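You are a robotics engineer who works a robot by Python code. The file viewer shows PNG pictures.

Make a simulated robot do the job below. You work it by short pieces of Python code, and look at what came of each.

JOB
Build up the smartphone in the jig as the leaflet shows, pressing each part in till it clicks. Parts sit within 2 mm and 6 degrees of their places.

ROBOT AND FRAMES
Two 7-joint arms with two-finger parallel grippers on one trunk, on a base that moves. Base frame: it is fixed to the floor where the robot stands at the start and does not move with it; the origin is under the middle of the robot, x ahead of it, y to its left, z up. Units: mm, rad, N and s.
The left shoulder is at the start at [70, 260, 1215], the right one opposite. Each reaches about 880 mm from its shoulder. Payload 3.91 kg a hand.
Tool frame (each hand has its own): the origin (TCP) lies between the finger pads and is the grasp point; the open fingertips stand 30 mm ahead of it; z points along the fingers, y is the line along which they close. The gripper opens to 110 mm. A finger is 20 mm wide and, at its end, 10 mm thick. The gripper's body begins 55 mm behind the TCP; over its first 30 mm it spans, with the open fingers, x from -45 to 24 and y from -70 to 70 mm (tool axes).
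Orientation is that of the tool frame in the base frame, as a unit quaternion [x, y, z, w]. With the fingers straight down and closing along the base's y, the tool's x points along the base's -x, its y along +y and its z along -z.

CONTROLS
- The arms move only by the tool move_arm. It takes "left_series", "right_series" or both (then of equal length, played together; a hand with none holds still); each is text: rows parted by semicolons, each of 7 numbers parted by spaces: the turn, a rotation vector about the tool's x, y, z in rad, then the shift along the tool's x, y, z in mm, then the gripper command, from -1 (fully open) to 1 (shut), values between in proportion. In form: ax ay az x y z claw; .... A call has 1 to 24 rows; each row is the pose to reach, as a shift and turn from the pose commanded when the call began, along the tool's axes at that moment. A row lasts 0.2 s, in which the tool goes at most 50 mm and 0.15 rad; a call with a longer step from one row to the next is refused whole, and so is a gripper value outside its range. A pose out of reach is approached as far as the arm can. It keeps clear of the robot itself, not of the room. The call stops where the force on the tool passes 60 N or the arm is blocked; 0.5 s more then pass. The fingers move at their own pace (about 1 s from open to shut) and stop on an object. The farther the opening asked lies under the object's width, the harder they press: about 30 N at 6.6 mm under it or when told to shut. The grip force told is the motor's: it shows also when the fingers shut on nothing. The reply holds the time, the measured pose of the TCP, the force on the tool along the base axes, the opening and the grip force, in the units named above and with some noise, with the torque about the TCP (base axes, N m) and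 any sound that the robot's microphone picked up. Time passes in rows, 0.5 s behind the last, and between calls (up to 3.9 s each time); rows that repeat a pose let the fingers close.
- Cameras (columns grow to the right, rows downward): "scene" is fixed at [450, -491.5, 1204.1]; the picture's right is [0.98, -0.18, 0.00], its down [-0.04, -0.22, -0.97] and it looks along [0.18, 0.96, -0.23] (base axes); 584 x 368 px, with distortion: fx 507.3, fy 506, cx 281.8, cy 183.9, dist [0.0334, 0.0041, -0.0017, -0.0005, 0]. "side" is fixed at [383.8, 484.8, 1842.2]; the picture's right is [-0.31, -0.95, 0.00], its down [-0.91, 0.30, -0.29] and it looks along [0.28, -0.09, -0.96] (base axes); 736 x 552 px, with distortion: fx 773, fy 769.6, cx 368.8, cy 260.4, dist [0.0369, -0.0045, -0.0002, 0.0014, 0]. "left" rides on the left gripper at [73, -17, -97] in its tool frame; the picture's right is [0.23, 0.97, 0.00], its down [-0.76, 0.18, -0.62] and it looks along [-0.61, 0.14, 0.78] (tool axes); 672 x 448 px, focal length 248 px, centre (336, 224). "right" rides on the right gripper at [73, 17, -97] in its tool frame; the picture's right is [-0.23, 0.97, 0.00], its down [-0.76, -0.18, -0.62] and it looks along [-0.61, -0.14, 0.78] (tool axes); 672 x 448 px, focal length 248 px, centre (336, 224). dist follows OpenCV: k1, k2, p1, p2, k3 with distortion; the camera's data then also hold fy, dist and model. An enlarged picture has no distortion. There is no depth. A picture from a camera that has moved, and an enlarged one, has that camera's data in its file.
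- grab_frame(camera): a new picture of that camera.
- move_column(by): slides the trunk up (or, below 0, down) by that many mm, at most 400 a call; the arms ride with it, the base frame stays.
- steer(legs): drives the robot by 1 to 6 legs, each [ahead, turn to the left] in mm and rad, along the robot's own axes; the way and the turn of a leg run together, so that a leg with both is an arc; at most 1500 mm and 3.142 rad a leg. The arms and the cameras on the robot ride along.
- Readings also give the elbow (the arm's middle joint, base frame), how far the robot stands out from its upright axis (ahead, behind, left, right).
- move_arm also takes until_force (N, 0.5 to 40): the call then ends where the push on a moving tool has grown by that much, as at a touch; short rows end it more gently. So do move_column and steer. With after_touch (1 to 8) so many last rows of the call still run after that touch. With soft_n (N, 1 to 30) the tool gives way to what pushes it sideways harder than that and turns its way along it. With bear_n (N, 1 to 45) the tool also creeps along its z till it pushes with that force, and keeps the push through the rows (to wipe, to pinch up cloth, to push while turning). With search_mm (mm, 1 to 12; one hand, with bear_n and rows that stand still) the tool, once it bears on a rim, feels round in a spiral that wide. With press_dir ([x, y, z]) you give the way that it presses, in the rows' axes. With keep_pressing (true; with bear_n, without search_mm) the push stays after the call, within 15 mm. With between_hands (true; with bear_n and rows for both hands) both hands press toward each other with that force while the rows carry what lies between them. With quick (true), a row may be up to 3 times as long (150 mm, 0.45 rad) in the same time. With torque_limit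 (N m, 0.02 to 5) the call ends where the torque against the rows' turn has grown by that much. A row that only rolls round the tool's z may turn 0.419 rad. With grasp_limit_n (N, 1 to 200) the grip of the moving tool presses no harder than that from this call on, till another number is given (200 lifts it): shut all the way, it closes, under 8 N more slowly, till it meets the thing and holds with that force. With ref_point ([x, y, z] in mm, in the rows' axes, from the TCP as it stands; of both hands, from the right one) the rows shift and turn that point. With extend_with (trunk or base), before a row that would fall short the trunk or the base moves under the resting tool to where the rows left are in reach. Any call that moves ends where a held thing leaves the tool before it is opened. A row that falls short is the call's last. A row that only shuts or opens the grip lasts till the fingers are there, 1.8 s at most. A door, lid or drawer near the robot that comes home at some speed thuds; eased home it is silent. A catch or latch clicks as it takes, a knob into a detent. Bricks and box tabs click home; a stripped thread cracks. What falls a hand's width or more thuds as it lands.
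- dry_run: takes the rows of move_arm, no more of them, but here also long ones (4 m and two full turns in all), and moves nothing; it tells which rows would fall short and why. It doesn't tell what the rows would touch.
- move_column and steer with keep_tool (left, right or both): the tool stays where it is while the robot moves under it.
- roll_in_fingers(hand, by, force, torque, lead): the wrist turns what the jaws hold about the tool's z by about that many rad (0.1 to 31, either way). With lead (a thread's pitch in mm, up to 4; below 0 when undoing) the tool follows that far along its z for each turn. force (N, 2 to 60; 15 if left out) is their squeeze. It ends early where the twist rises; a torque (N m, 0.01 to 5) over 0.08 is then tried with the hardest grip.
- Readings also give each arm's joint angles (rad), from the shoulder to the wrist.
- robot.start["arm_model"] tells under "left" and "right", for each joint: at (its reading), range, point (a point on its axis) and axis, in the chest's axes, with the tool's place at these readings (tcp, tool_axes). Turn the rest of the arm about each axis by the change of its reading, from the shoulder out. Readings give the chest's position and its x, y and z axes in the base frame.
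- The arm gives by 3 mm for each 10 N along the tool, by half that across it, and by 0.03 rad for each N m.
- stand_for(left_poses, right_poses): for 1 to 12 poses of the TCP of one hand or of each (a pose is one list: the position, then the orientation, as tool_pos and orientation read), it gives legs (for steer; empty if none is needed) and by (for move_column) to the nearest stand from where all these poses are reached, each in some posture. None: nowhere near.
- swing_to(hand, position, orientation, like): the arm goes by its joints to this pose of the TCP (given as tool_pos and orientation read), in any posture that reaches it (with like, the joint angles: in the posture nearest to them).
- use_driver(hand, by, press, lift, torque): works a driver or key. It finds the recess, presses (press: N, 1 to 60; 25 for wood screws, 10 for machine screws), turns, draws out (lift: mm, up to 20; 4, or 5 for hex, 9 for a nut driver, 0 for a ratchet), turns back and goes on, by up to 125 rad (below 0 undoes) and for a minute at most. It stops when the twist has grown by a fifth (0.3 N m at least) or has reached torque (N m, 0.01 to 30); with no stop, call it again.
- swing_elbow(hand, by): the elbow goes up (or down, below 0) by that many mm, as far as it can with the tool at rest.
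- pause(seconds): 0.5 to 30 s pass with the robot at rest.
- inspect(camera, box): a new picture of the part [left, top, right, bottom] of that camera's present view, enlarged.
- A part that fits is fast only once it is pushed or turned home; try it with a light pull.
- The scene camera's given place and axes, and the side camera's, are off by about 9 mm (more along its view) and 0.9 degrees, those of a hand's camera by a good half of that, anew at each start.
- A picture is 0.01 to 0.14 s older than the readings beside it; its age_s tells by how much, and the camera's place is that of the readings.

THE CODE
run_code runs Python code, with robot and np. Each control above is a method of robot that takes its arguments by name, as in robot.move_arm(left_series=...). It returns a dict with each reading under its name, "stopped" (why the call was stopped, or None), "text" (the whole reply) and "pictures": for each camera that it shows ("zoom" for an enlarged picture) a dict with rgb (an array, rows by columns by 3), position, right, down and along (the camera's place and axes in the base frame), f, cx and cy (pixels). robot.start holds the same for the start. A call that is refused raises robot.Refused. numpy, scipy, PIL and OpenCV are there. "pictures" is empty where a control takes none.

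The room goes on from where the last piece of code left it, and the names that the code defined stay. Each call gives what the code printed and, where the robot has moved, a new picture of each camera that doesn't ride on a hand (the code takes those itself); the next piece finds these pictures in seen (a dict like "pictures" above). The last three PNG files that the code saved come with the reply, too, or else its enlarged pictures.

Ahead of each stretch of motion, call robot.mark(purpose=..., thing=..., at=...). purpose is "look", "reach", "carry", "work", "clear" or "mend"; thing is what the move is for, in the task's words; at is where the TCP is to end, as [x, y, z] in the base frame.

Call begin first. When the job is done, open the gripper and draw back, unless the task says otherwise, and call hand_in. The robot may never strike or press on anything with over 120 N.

Request:
begin()

```text
The code runs in /workdir/runs/start0.
time_s: 0.0
left_tool_pos: [395.8, 493.9, 1178.2]
left_orientation: [0.001, 1.0, 0.0, 0.0]
left_wrist_force: [-0.6, -0.7, 0.3]
left_moment: [-0.03, 0.02, 0.0]
left_finger_gap: 109.9
left_grasp_force: 0.0
left_joint angles: [-0.192, 2.325, 0.239, 1.937, -1.237, 0.672, 2.222]
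left_elbow: [151.3, 533.3, 1470.8]
right_tool_pos: [457.0, 20.4, 1180.8]
right_orientation: [-0.001, 1.0, -0.001, 0.0]
right_wrist_force: [0.3, 1.2, 0.7]
right_moment: [-0.01, -0.01, -0.04]
right_finger_gap: 110.3
right_grasp_force: 0.2
right_joint angles: [2.354, -0.056, -1.899, 1.613, -1.148, 0.766, -3.009]
right_elbow: [344.8, -212.9, 1472.5]
trunk travel left (down, up): [-725.0, 215.0]
robot x, y, heading: [-0.4, 0.4, -0.001]
stands out: [504.0, 284.0, 613.0, 323.0]
chest position: [-0.6, 0.7, 1214.3]
chest axes: [[1.0, 0.0, -0.0001], [0.0, 1.0, -0.0002], [0.0001, 0.0002, 1.0]]
at 0 s; pictures: scene, side
```

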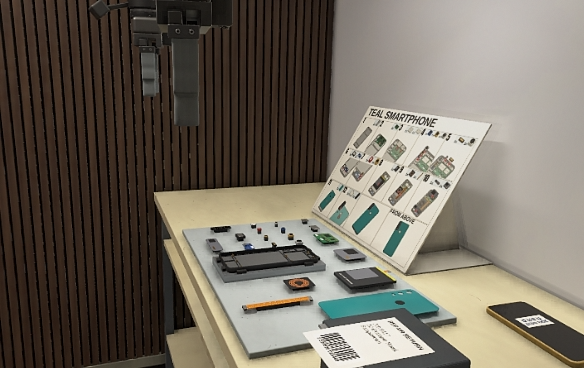

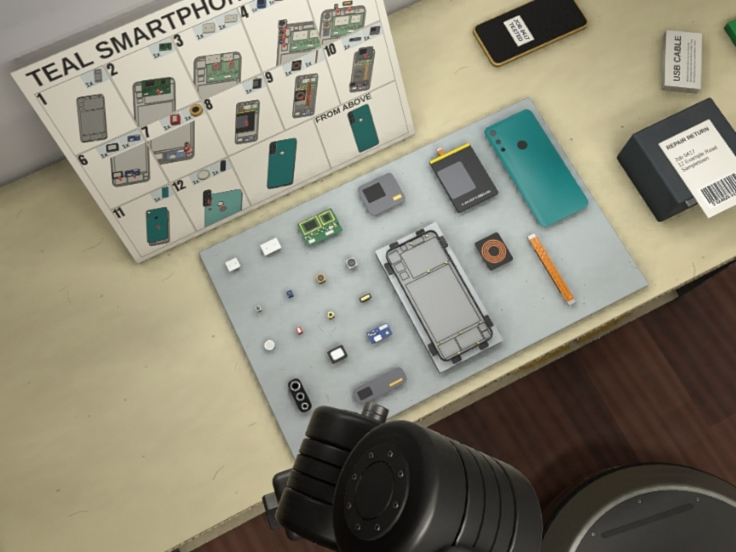

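```python
import numpy as np, cv2
from PIL import Image
print(robot.start.keys())
print(robot.start['arm_model'])
for k,v in robot.start['pictures'].items():
    print(k,{a:b for a,b in v.items() if a!='rgb'})
r=robot.inspect(camera='side',box=[10,0,230,165])
print(r.keys()); print(r['text']); z=r['pictures']['zoom']; print(z['rgb'].shape,{a:b for a,b in z.items() if a!='rgb'})
Image.fromarray(z['rgb']).save('a1.png')
r=robot.inspect(camera='side',box=[200,0,420,165]);Image.fromarray(r['pictures']['zoom']['rgb']).save('a2.png')
r=robot.inspect(camera='side',box=[80,110,300,275]);Image.fromarray(r['pictures']['zoom']['rgb']).save('a3.png')
```

```text
dict_keys(['stopped', 'text', 'time_s', 'left_tool_pos', 'left_orientation', 'left_wrist_force', 'left_moment', 'left_finger_gap', 'left_grasp_force', 'left_joint angles', 'left_elbow', 'right_tool_pos', 'right_orientation', 'right_wrist_force', 'right_moment', 'right_finger_gap', 'right_grasp_force', 'right_joint angles', 'right_elbow', 'trunk travel left (down, up)', 'robot x, y, heading', 'stands out', 'chest position', 'chest axes', 'pictures', 'arm_model'])
{'left': {'at': [-0.19146, 2.32548, 0.23841, 1.93662, -1.23831, 0.67178, 2.22215], 'range': [[-1.15192, 2.96706], [-0.40143, 2.56563], [-2.56563, 2.56563], [0.03491, 2.51327], [-1.46608, 1.46608], [-2.00713, 2.00713], [-3.00197, 3.00197]], 'point': [[69.8, 187.5, 0.1], [69.8, 259.9, 0.1], [84.6, 342.6, 76.5], [149.7, 530.5, 254.2], [367.5, 454.3, 214.2], [396.7, 492.6, 153.5], [396.7, 492.6, 98.5]], 'axis': [[0.0, -1.0, -0.0002], [0.9817, 0.0, -0.1902], [-0.1303, -0.7284, -0.6727], [0.0972, 0.6658, -0.7398], [-0.4745, -0.6224, -0.6225], [-0.7952, 0.6063, 0.0], [-0.0001, -0.0001, 1.0]], 'slides': [False, False, False, False, False, False, False], 'tcp': [396.7, 492.7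, -36.5], 'tool_axes': [[-1.0, 0.0001, -0.0001], [0.0001, 1.0, 0.0001], [0.0001, 0.0001, -1.0]]}, 'right': {'at': [2.35445, -0.05603, -1.89927, 1.61199, -1.1493, 0.76585, -3.00965], 'range': [[-1.15192, 2.96706], [-0.40143, 2.56563], [-2.56563, 2.56563], [0.03491, 2.51327], [-1.46608, 1.46608], [-2.00713, 2.00713], [-3.00197, 3.00197]], 'point': [[69.8, -188.1, 0.0], [69.8, -260.4, 0.0], [150.1, -254.1, 80.0], [343.3, -210.0, 258.5], [402.8, 11.5, 211.7], [456.1, 18.6, 155.8], [456.1, 18.7, 100.8]], 'axis': [[0.0, -1.0, -0.0002], [0.706, 0.0002, -0.7082], [0.7071, 0.0558, 0.7049], [-0.681, 0.3219, 0.6577], [0.7144, 0.0947, 0.6933], [-0.1318, 0.9913, 0.0004], [0.0002, 0.0004, -1.0]], 'slides': [False, False, False, False, False, False, False], 'tcp': [456.1, 18.7, -34.2], 'tool_axes': [[-1.0, -0.0002, -0.0002], [-0.0002, 1.0, 0.0004], [0.0002, 0.0004, -1.0]]}}
scene {'position': array([ 450. , -491.5, 1204.1]), 'right': array([ 0.9835, -0.1811,  0.    ]), 'down': array([-0.041 , -0.2225, -0.9741]), 'along': array([ 0.1764,  0.958 , -0.2263]), 'f': 507.3, 'cx': 281.8, 'cy': 183.9, 'fy': 506.0, 'dist': array([ 0.0334,  0.0041, -0.0017, -0.0005,  0.    ]), 'model': 'radial', 'age_s': 0.027}
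right {'position': array([ 383.9,   36.3, 1279. ]), 'right': array([0.2272, 0.9739, 0.    ]), 'down': array([ 0.7609, -0.1776,  0.624 ]), 'along': array([ 0.6077, -0.1418, -0.7814]), 'f': 248.2, 'cx': 336.0, 'cy': 224.0, 'age_s': 0.033}
left {'position': array([ 324.5,  475.9, 1275.3]), 'right': array([-0.2268,  0.974 , -0.0011]), 'down': array([0.762 , 0.1781, 0.6226]), 'along': array([ 0.6066,  0.1403, -0.7826]), 'f': 248.2, 'cx': 336.0, 'cy': 224.0, 'age_s': 0.048}
side {'position': array([ 383.8,  484.8, 1842.2]), 'right': array([-0.3129, -0.9498,  0.    ]), 'down': array([-0.908 ,  0.2991, -0.2935]), 'along': array([ 0.2788, -0.0918, -0.956 ]), 'f': 773.0, 'cx': 368.8, 'cy': 260.4, 'fy': 769.6, 'dist': array([ 0.0369, -0.0045, -0.0002,  0.0014,  0.    ]), 'model': 'radial', 'age_s': 0.024}
dict_keys(['stopped', 'text', '3.33 times; it has an f, cx and cy of its own', 'pictures'])
3.33 times; it has an f, cx and cy of its own
(550, 736, 3) {'position': array([ 383.8,  484.8, 1842.2]), 'right': array([-0.3129, -0.9498,  0.    ]), 'down': array([-0.908 ,  0.2991, -0.2935]), 'along': array([ 0.2788, -0.0918, -0.956 ]), 'f': 2575.7, 'cx': 1192.4, 'cy': 867.2, 'age_s': 0.024}
at 0 s; pictures: a1.png, a2.png, a3.png
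```

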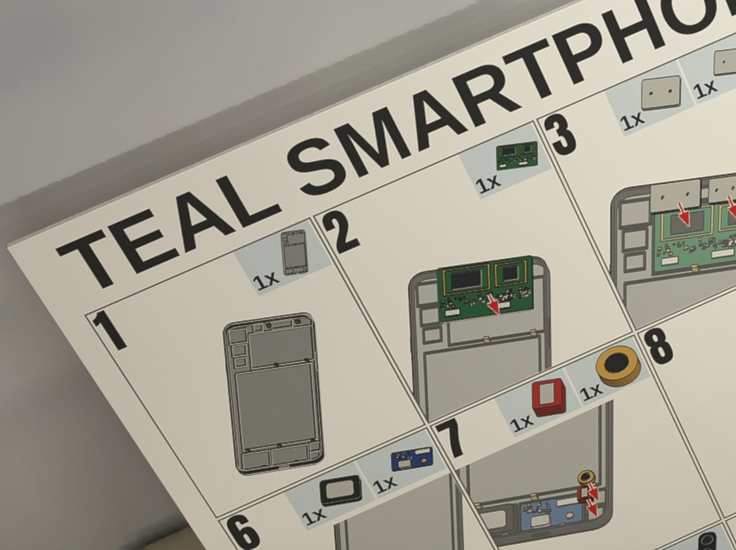

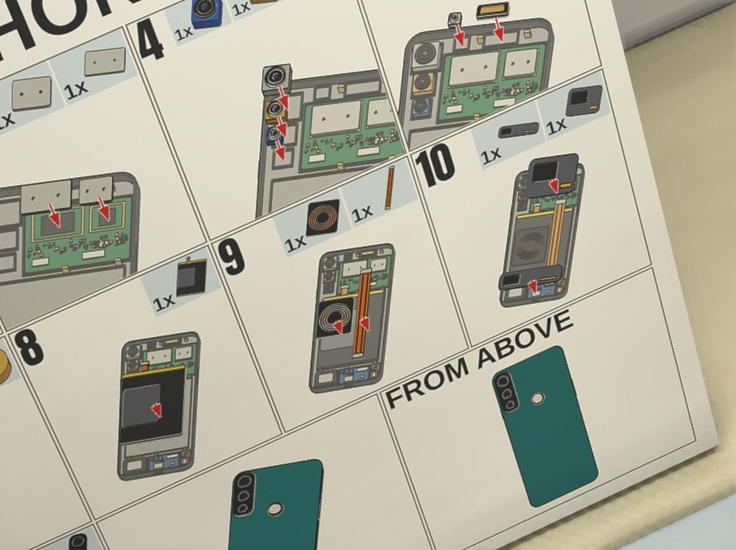

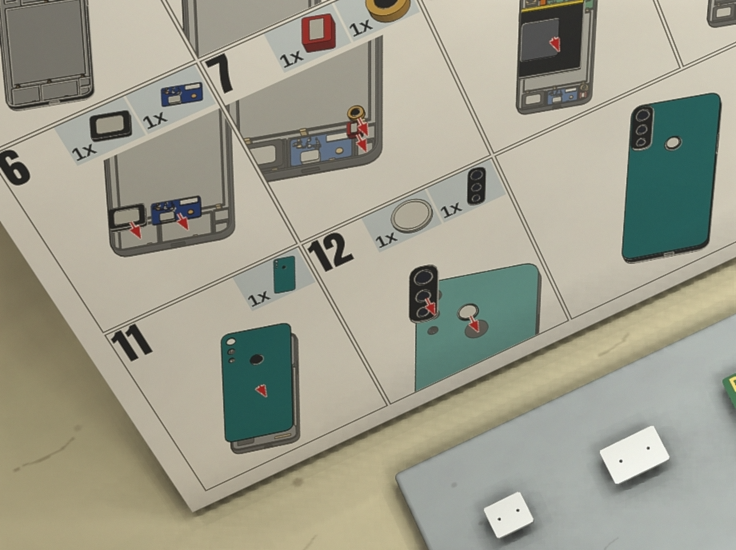

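```python
def zoom(cam,box,name=None):
    z=robot.inspect(camera=cam,box=[int(b) for b in box])['pictures']['zoom']
    if name: Image.fromarray(z['rgb']).save(name)
    return z
z=zoom('side',[210,195,410,345],'a1.png');print(z['rgb'].shape,z['f'])
z=zoom('side',[240,280,440,430],'a2.png')
z=zoom('side',[350,215,560,380],'a3.png')
```

```text
(550, 736, 3) 2824.3
at 0 s; pictures: a1.png, a2.png, a3.png
```

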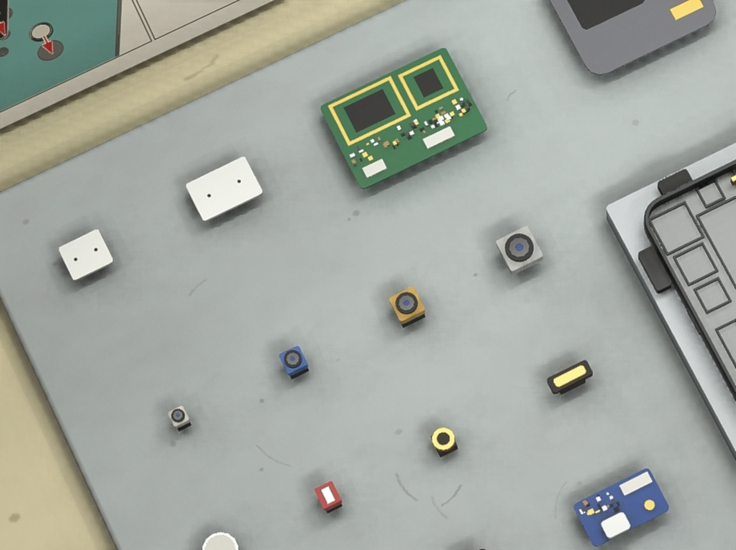

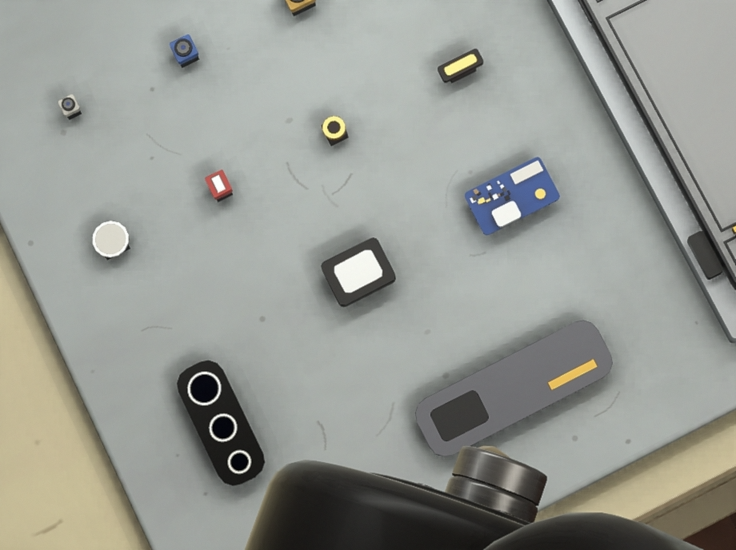

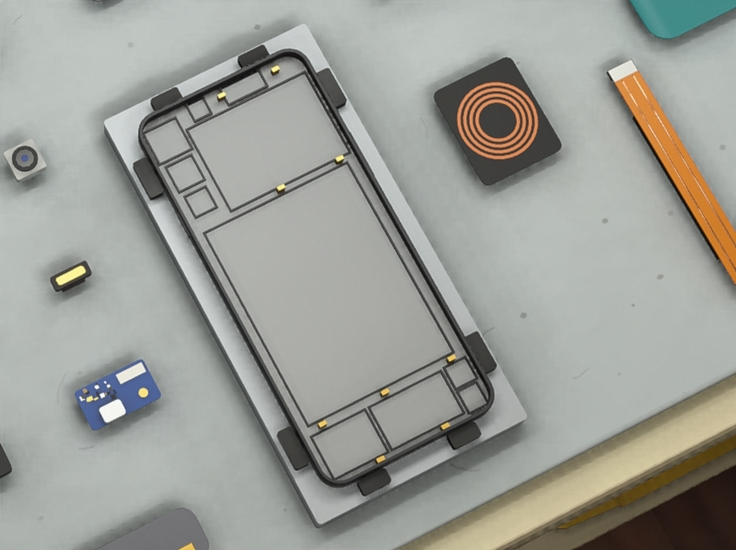

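```python
z=zoom('side',[400,110,620,275],'a1.png')
z=zoom('scene',[190,210,340,300],'a2.png')
z=zoom('scene',[240,240,450,350],'a3.png')
```

```text
at 0 s; pictures: a1.png, a2.png, a3.png
```

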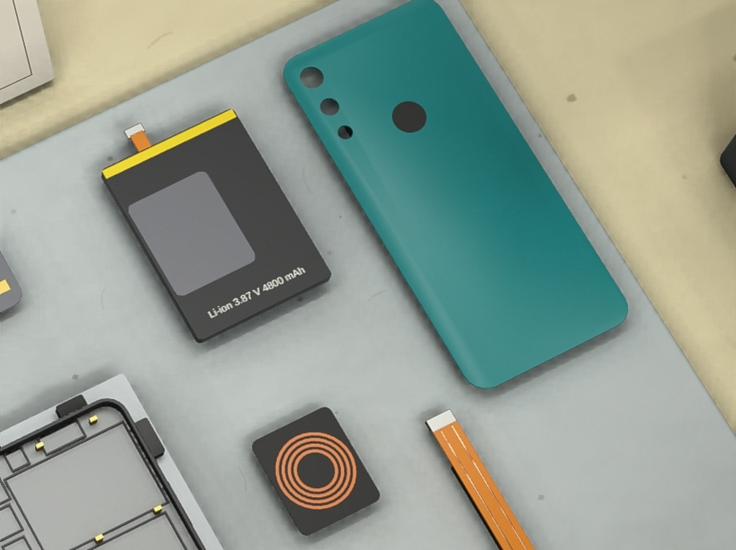

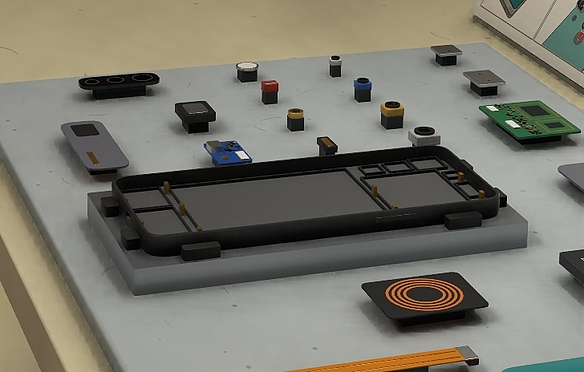

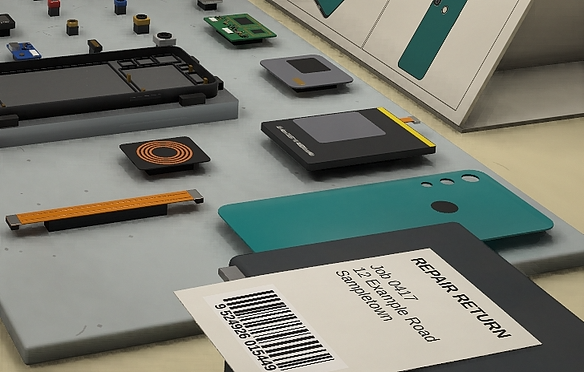

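```python
z=zoom('scene',[340,100,500,200],'a1.png')
for c,n in (('right','a2.png'),('left','a3.png')):
    p=robot.grab_frame(camera=c)['pictures'][c]; Image.fromarray(p['rgb']).save(n)
```

```text
at 0 s; pictures: a1.png, a2.png, a3.png
```

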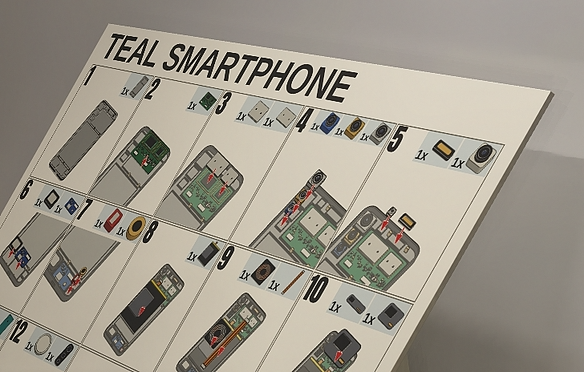

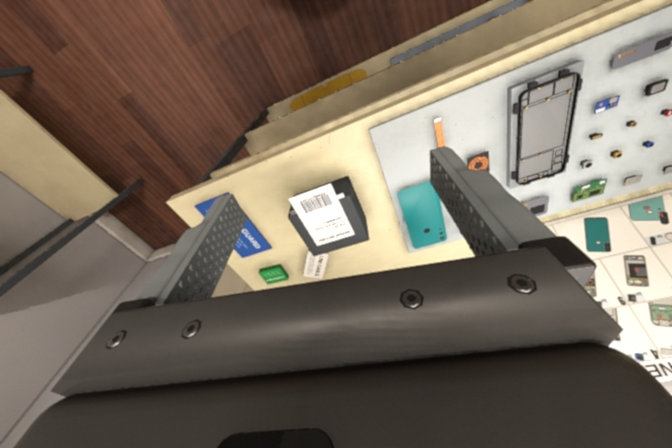

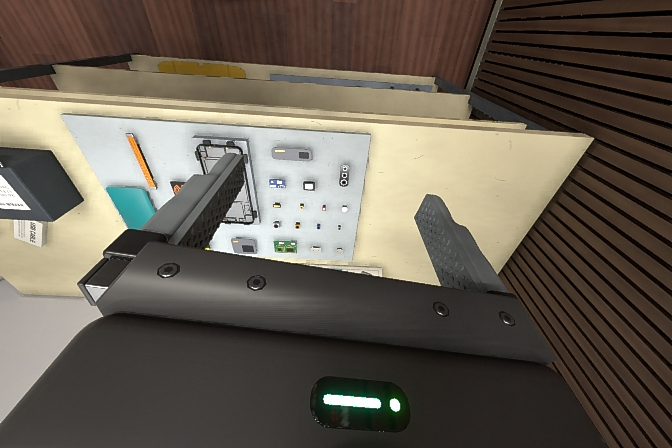

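```python
from scipy.spatial.transform import Rotation as Rot
from scipy.optimize import least_squares
def camR(c): return np.array([c['right'],c['down'],c['along']],float)
def Kof(c): return np.array([[c['f'],0,c['cx']],[0,c.get('fy',c['f']),c['cy']],[0,0,1.]])
def proj(c,P):
    P=np.atleast_2d(np.asarray(P,float)); q=(P-c['position'])@camR(c).T
    x=q[:,0]/q[:,2]; y=q[:,1]/q[:,2]
    if 'dist' in c:
        k1,k2,p1,p2,k3=c['dist']; r2=x*x+y*y; s=1+k1*r2+k2*r2**2+k3*r2**3
        x,y=x*s+2*p1*x*y+p2*(r2+2*x*x), y*s+p1*(r2+2*y*y)+2*p2*x*y
    return np.c_[c['f']*x+c['cx'],c.get('fy',c['f'])*y+c['cy']]
def ray(c,uv):
    uv=np.asarray(uv,float).reshape(-1,1,2)
    n=cv2.undistortPoints(uv,Kof(c),c.get('dist',np.zeros(5))).reshape(-1,2)
    d=np.c_[n,np.ones(len(n))]@camR(c); return d/np.linalg.norm(d,axis=1)[:,None]
def onz(c,uv,z):
    d=ray(c,uv); return c['position']+d*((z-c['position'][2])/d[:,2])[:,None]
def tri(obs):
    A=np.zeros((3,3));b=np.zeros(3)
    for c,uv in obs:
        d=ray(c,uv)[0];M=np.eye(3)-np.outer(d,d);A+=M;b+=M@c['position']
    P=np.linalg.solve(A,b)
    return P,[np.round(proj(c,P)[0]-uv,1) for c,uv in obs]
S=robot.start['pictures']
S0={k:robot.grab_frame(camera=k)['pictures'][k] for k in S}
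print(tri([(S['side'],(200,252)),(S['scene'],(306,219))]))
print(tri([(S['side'],(648,286)),(S['scene'],(249,353)),(S['left'],(62,114)),(S['right'],(370,128))]))
print(tri([(S['side'],(534,97)),(S['scene'],(456,318))]))
print('coil',tri([(S['side'],(494,251)),(S['scene'],(299,284)),(S['right'],(478,163))]))
print('fp',tri([(S['side'],(269,344)),(S['scene'],(253.5,226.5)),(S['left'],(344,208))]))
print(tri([(S['side'],(269,344)),(S['scene'],(253.5,226.5))]))
print(tri([(S['side'],(269,344)),(S['left'],(344,208))]))
```

```text
(array([727.65808061, 601.22113913, 866.39748904]), [array([ 3. , 15.2]), array([ 8.3, -3. ])])
(array([522.31293035,  64.1160451 , 860.3273419 ]), [array([-6.5,  2.2]), array([8.7, 0.5]), array([-11.7,  -6.1]), array([ 1.7, -2. ])])
(array([814.11022852,  99.36123307, 866.48561893]), [array([-0.1,  7.5]), array([ 7. , -2.9])])
coil (array([619.85448424, 233.41924572, 873.34073476]), [array([0.6, 5.5]), array([ 5.5, -2.6]), array([-1. , -1.3])])
fp (array([591.38919637, 550.70074115, 869.85615193]), [array([-0.7,  7.9]), array([ 5.4, -2.1]), array([-1.5, -2.1])])
(array([589.98450323, 547.5440872 , 868.82137213]), [array([2.1, 8.3]), array([ 4.9, -1.2])])
(array([601.0812975 , 551.76989425, 863.57104061]), [array([-3. ,  1.9]), array([-2.2,  0.1])])
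at 0 s; pictures: none, as the robot has not moved
```

```python
import time
SZ={'side':(736,552),'scene':(584,368),'left':(672,448),'right':(672,448)}
def mosaic(cam,box=None,s=6):
    W,H=SZ[cam]
    if box is None: box=[0,0,W,H]
    box=[max(0,int(box[0])),max(0,int(box[1])),min(W,int(box[2])),min(H,int(box[3]))]
    tw,th=int(W/s),int(H/s)
    def st(a,b,t,M):
        if b-a<=t: return [int(np.clip((a+b-t)//2,0,M-t))]
        n=int(np.ceil((b-a-t)/(t-6)))+1
        return [int(round(v)) for v in np.linspace(a,b-t,n)]
    tiles=[zoom(cam,[x,y,x+tw,y+th]) for y in st(box[1],box[3],th,H) for x in st(box[0],box[2],tw,W)]
    f=float(np.median([t['f'] for t in tiles]))
    x0=min(-t['cx']/t['f'] for t in tiles);x1=max((t['rgb'].shape[1]-t['cx'])/t['f'] for t in tiles)
    y0=min(-t['cy']/t['f'] for t in tiles);y1=max((t['rgb'].shape[0]-t['cy'])/t['f'] for t in tiles)
    cx,cy=-x0*f,-y0*f; w,h=int((x1-x0)*f),int((y1-y0)*f)
    acc=np.zeros((h,w,3),np.float32);wt=np.zeros((h,w),np.float32)
    for t in tiles:
        k=f/t['f'];M=np.array([[k,0,cx-k*t['cx']],[0,k,cy-k*t['cy']]])
        m=np.zeros(t['rgb'].shape[:2],np.float32);m[2:-2,2:-2]=1
        m=cv2.warpAffine(m,M,(w,h));acc+=cv2.warpAffine(t['rgb'].astype(np.float32),M,(w,h),flags=cv2.INTER_CUBIC)*m[...,None];wt+=m
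    out={k:np.mean([t[k] for t in tiles],0) for k in('position','right','down','along')}
    out.update(rgb=np.clip(acc/np.maximum(wt,1e-3)[...,None],0,255).astype(np.uint8),f=f,cx=cx,cy=cy,cam=cam,tiles=[{k:v for k,v in t.items() if k!='rgb'} for t in tiles])
    return out
t=time.time()
MS=mosaic('side',[0,0,670,440]);print(MS['rgb'].shape,time.time()-t,len(MS['tiles']))
print([ (t['f'],t['cx'],t['cy']) for t in MS['tiles'][:8]])
def save(a,n): Image.fromarray(a).save(n)
save(cv2.resize(MS['rgb'],None,fx=.3,fy=.3,interpolation=cv2.INTER_AREA),'a1.png')
```

```text
(2629, 3989, 3) 71.37086391448975 36
[(4622.9, 2195.9, 1552.9), (4627.1, 1547.1, 1557.9), (4635.7, 899.7, 1561.8), (4635.7, 241.7, 1561.8), (4627.1, -407.1, 1557.9), (4622.9, -1056.7, 1553.4), (4614.3, 2194.8, 1135.7), (4610.1, 1544.3, 1137.3)]
at 0 s; pictures: a1.png
```

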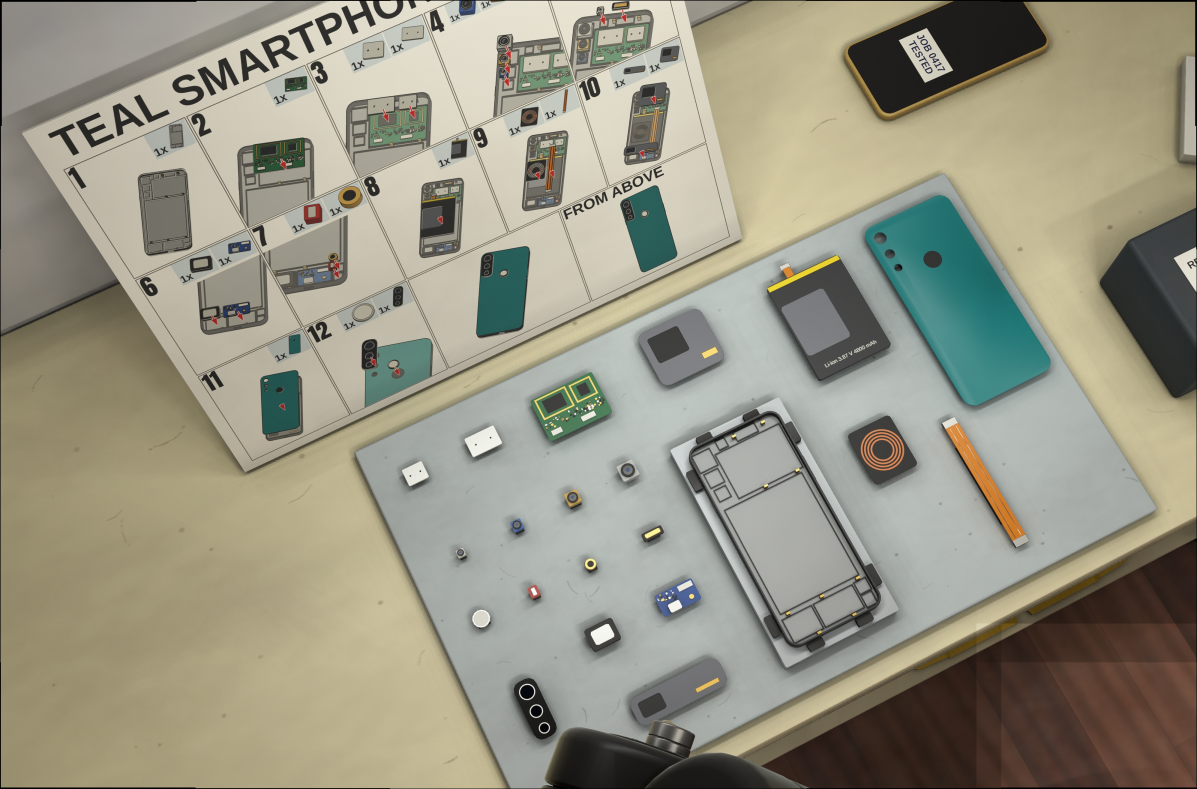

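```python
src=np.array([[64,168],[255,455],[727,226],[703,143],[186,115],[560,211]],np.float32)/0.3
cw,ch=620,720
dst=np.array([[0,0],[0,3],[5,3],[5,2],[1,0],[3.75,2]],np.float32)*[cw,ch]+20
Hh,_=cv2.findHomography(src[:5],dst[:5])
LF=cv2.warpPerspective(MS['rgb'],Hh,(5*cw+40,3*ch+40),flags=cv2.INTER_CUBIC)
save(LF[:ch+40,:3*cw+40],'a1.png');save(LF[:ch+40,3*cw:],'a2.png');save(LF[ch:2*ch+40,:3*cw+40],'a3.png')
```

```text
at 0 s; pictures: a1.png, a2.png, a3.png
```

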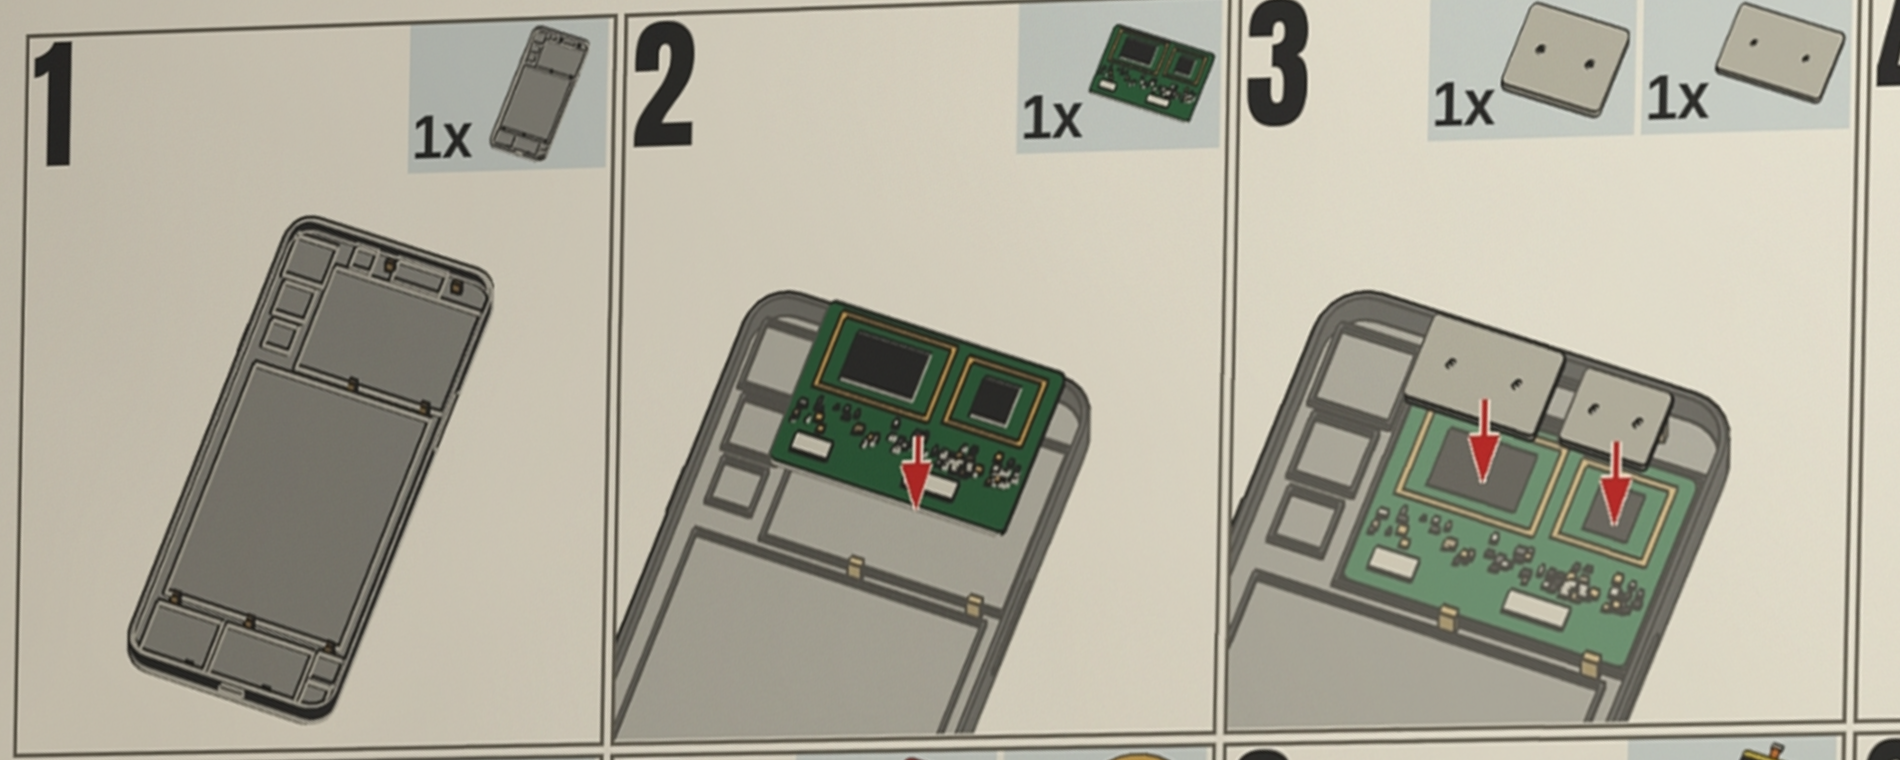

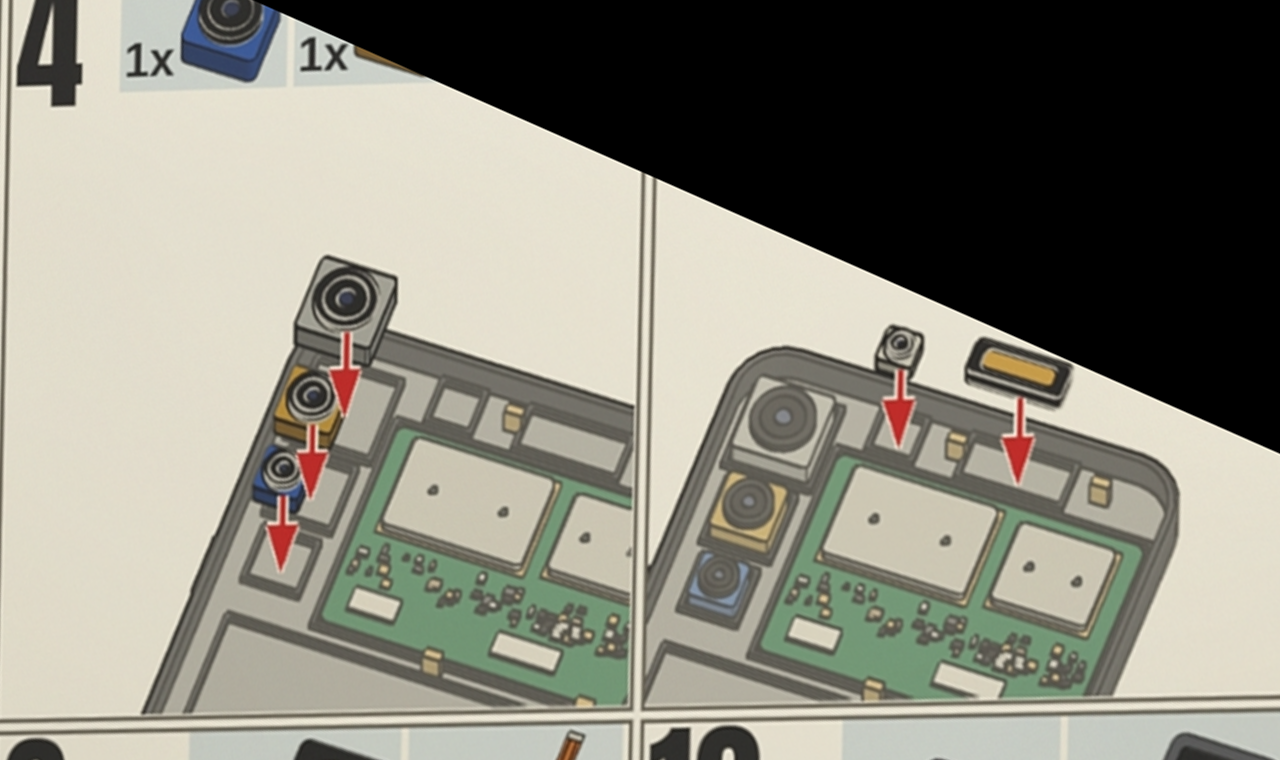

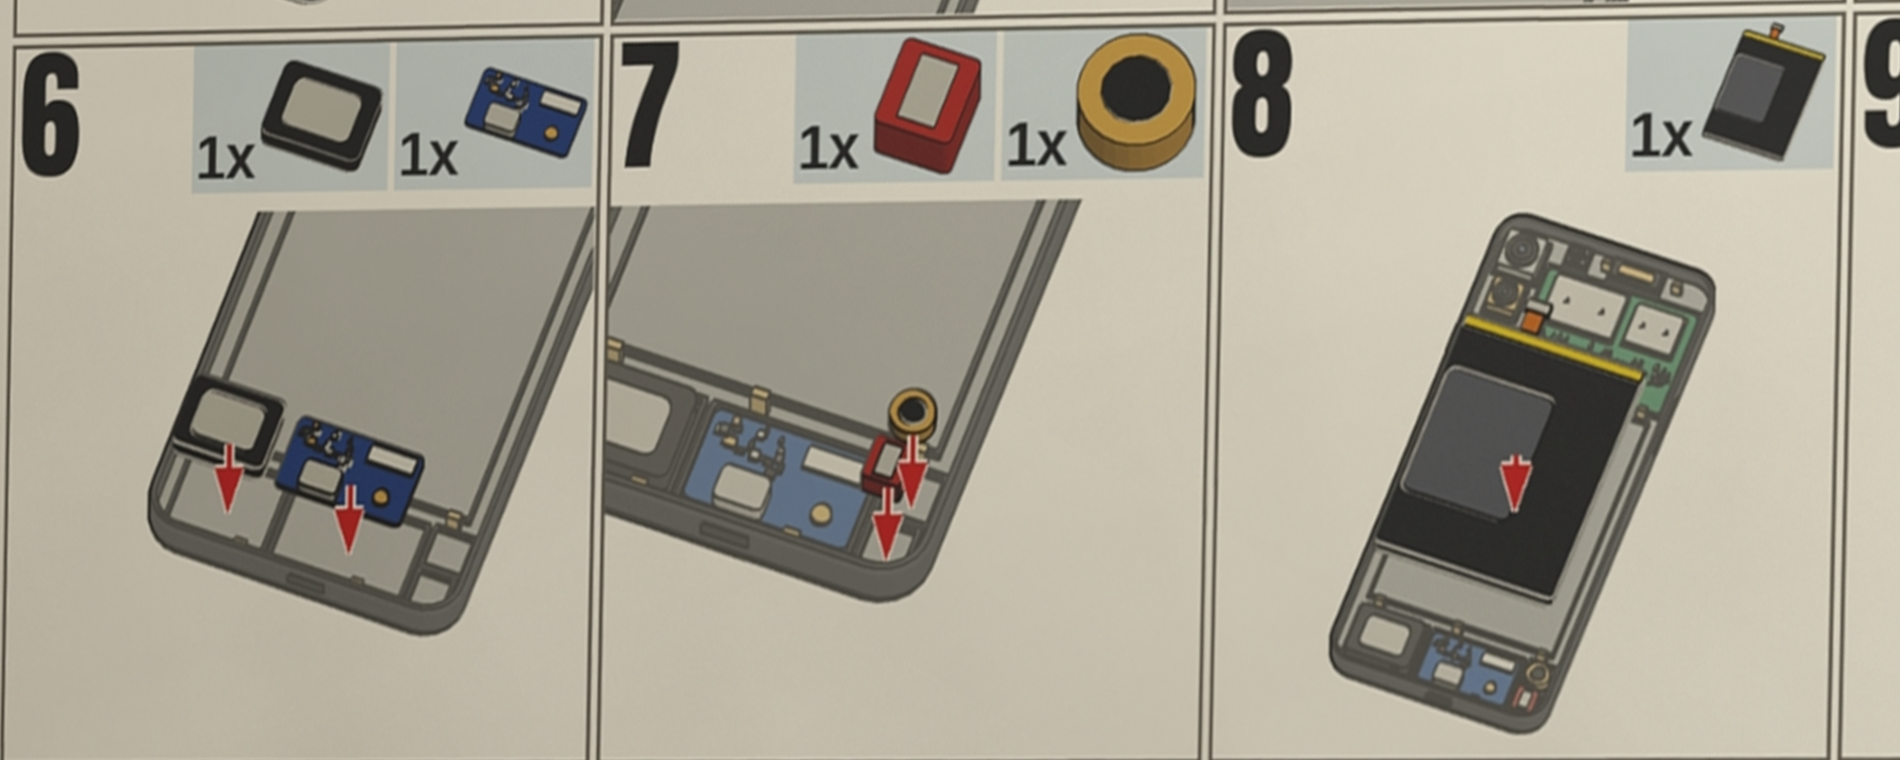

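```python
save(LF[ch:2*ch+40,2*cw:],'a1.png');save(LF[2*ch:,:3*cw],'a2.png');save(LF[2*ch:,2*cw+200:],'a3.png')
```

```text
at 0 s; pictures: a1.png, a2.png, a3.png
```

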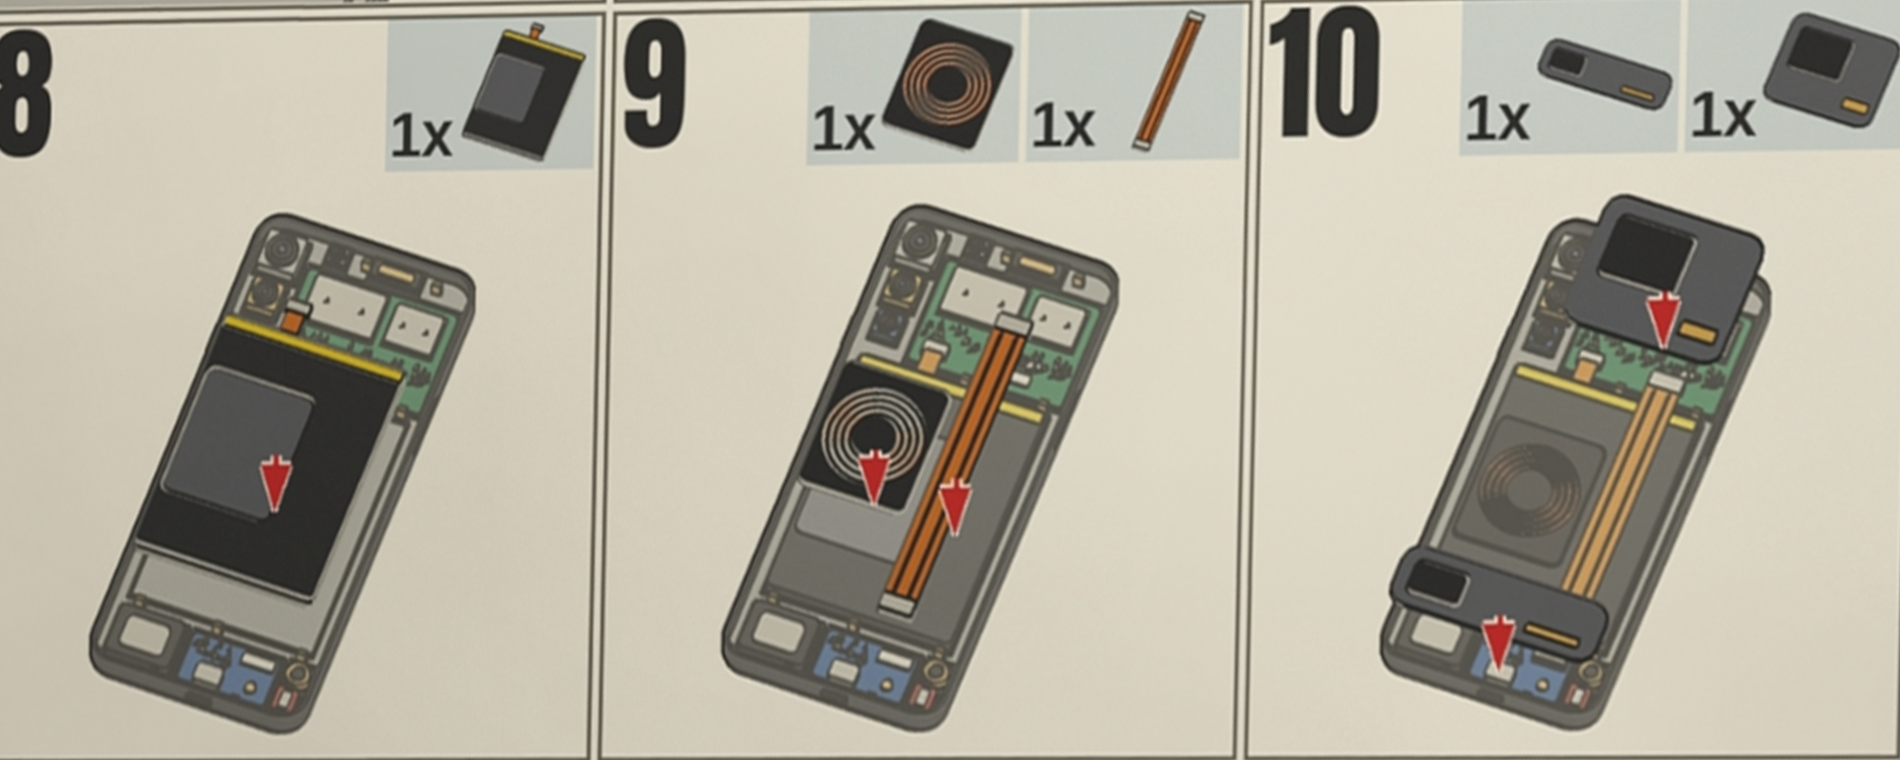

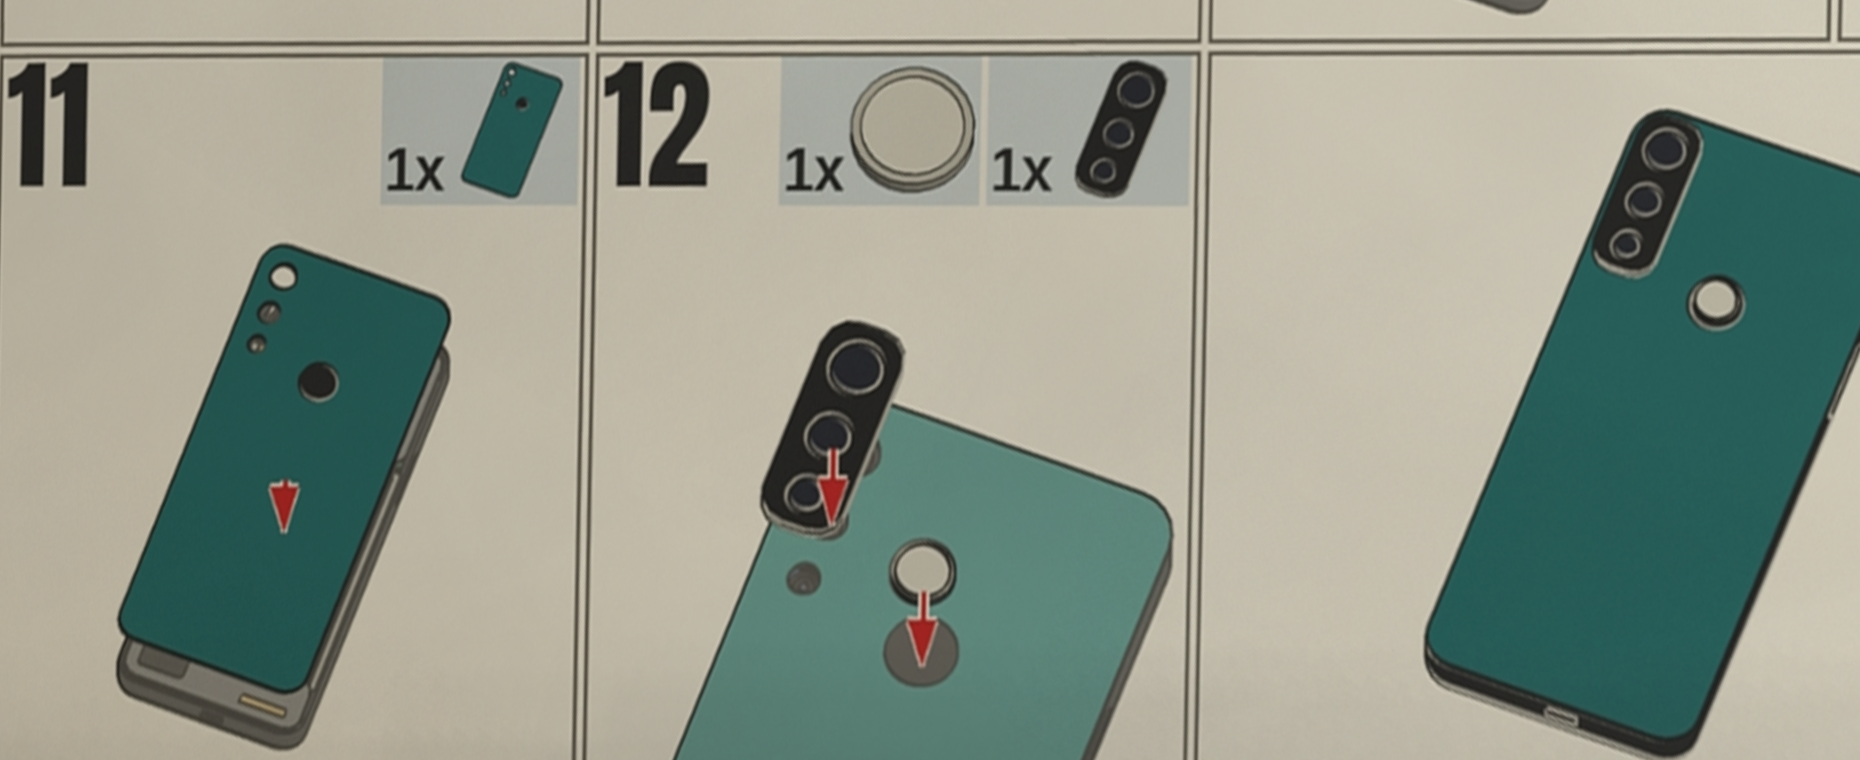

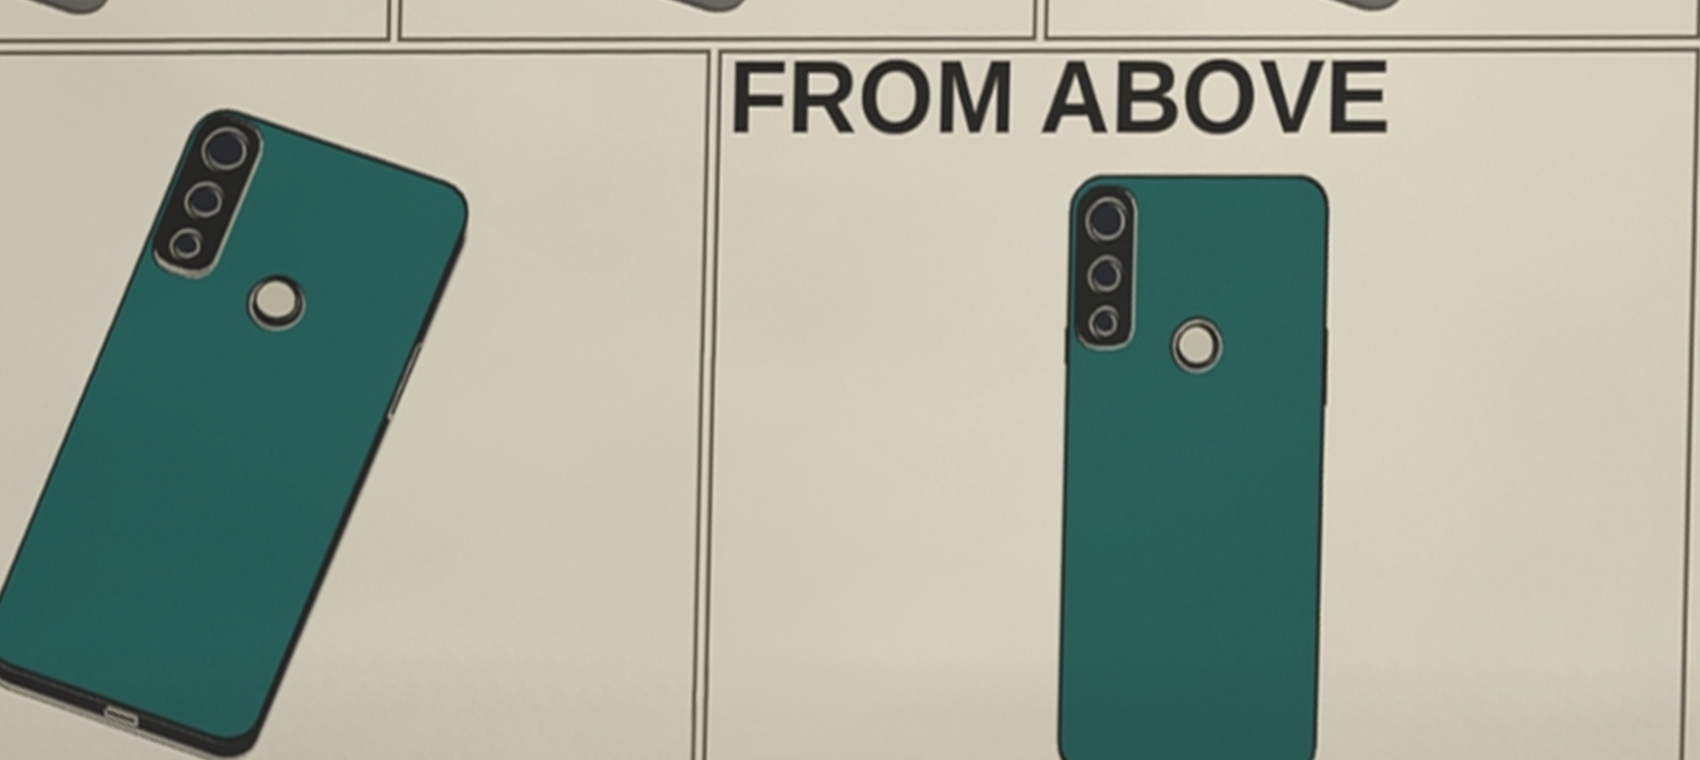

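```python
MC=mosaic('scene',[175,95,500,365])
ML=mosaic('left',[55,105,380,270])
MR=mosaic('right',[360,10,672,260])
for m in (MC,ML,MR): print(m['rgb'].shape,m['f'],np.std([t['position'] for t in m['tiles']],0),np.std([t['along'] for t in m['tiles']],0))
save(MC['rgb'],'a1.png');save(ML['rgb'],'a2.png');save(MR['rgb'],'a3.png')
```

```text
(1634, 1953, 3) 3061.9 [0.00000000e+00 0.00000000e+00 2.27373675e-13] [5.55111512e-17 1.11022302e-16 8.32667268e-17]
(994, 1949, 3) 1488.9 [0.00000000e+00 5.68434189e-14 2.27373675e-13] [1.11022302e-16 2.77555756e-17 1.11022302e-16]
(1504, 1872, 3) 1488.9 [5.68434189e-14 7.10542736e-15 0.00000000e+00] [1.11022302e-16 2.77555756e-17 2.22044605e-16]
at 0 s; pictures: a1.png, a2.png, a3.png
```

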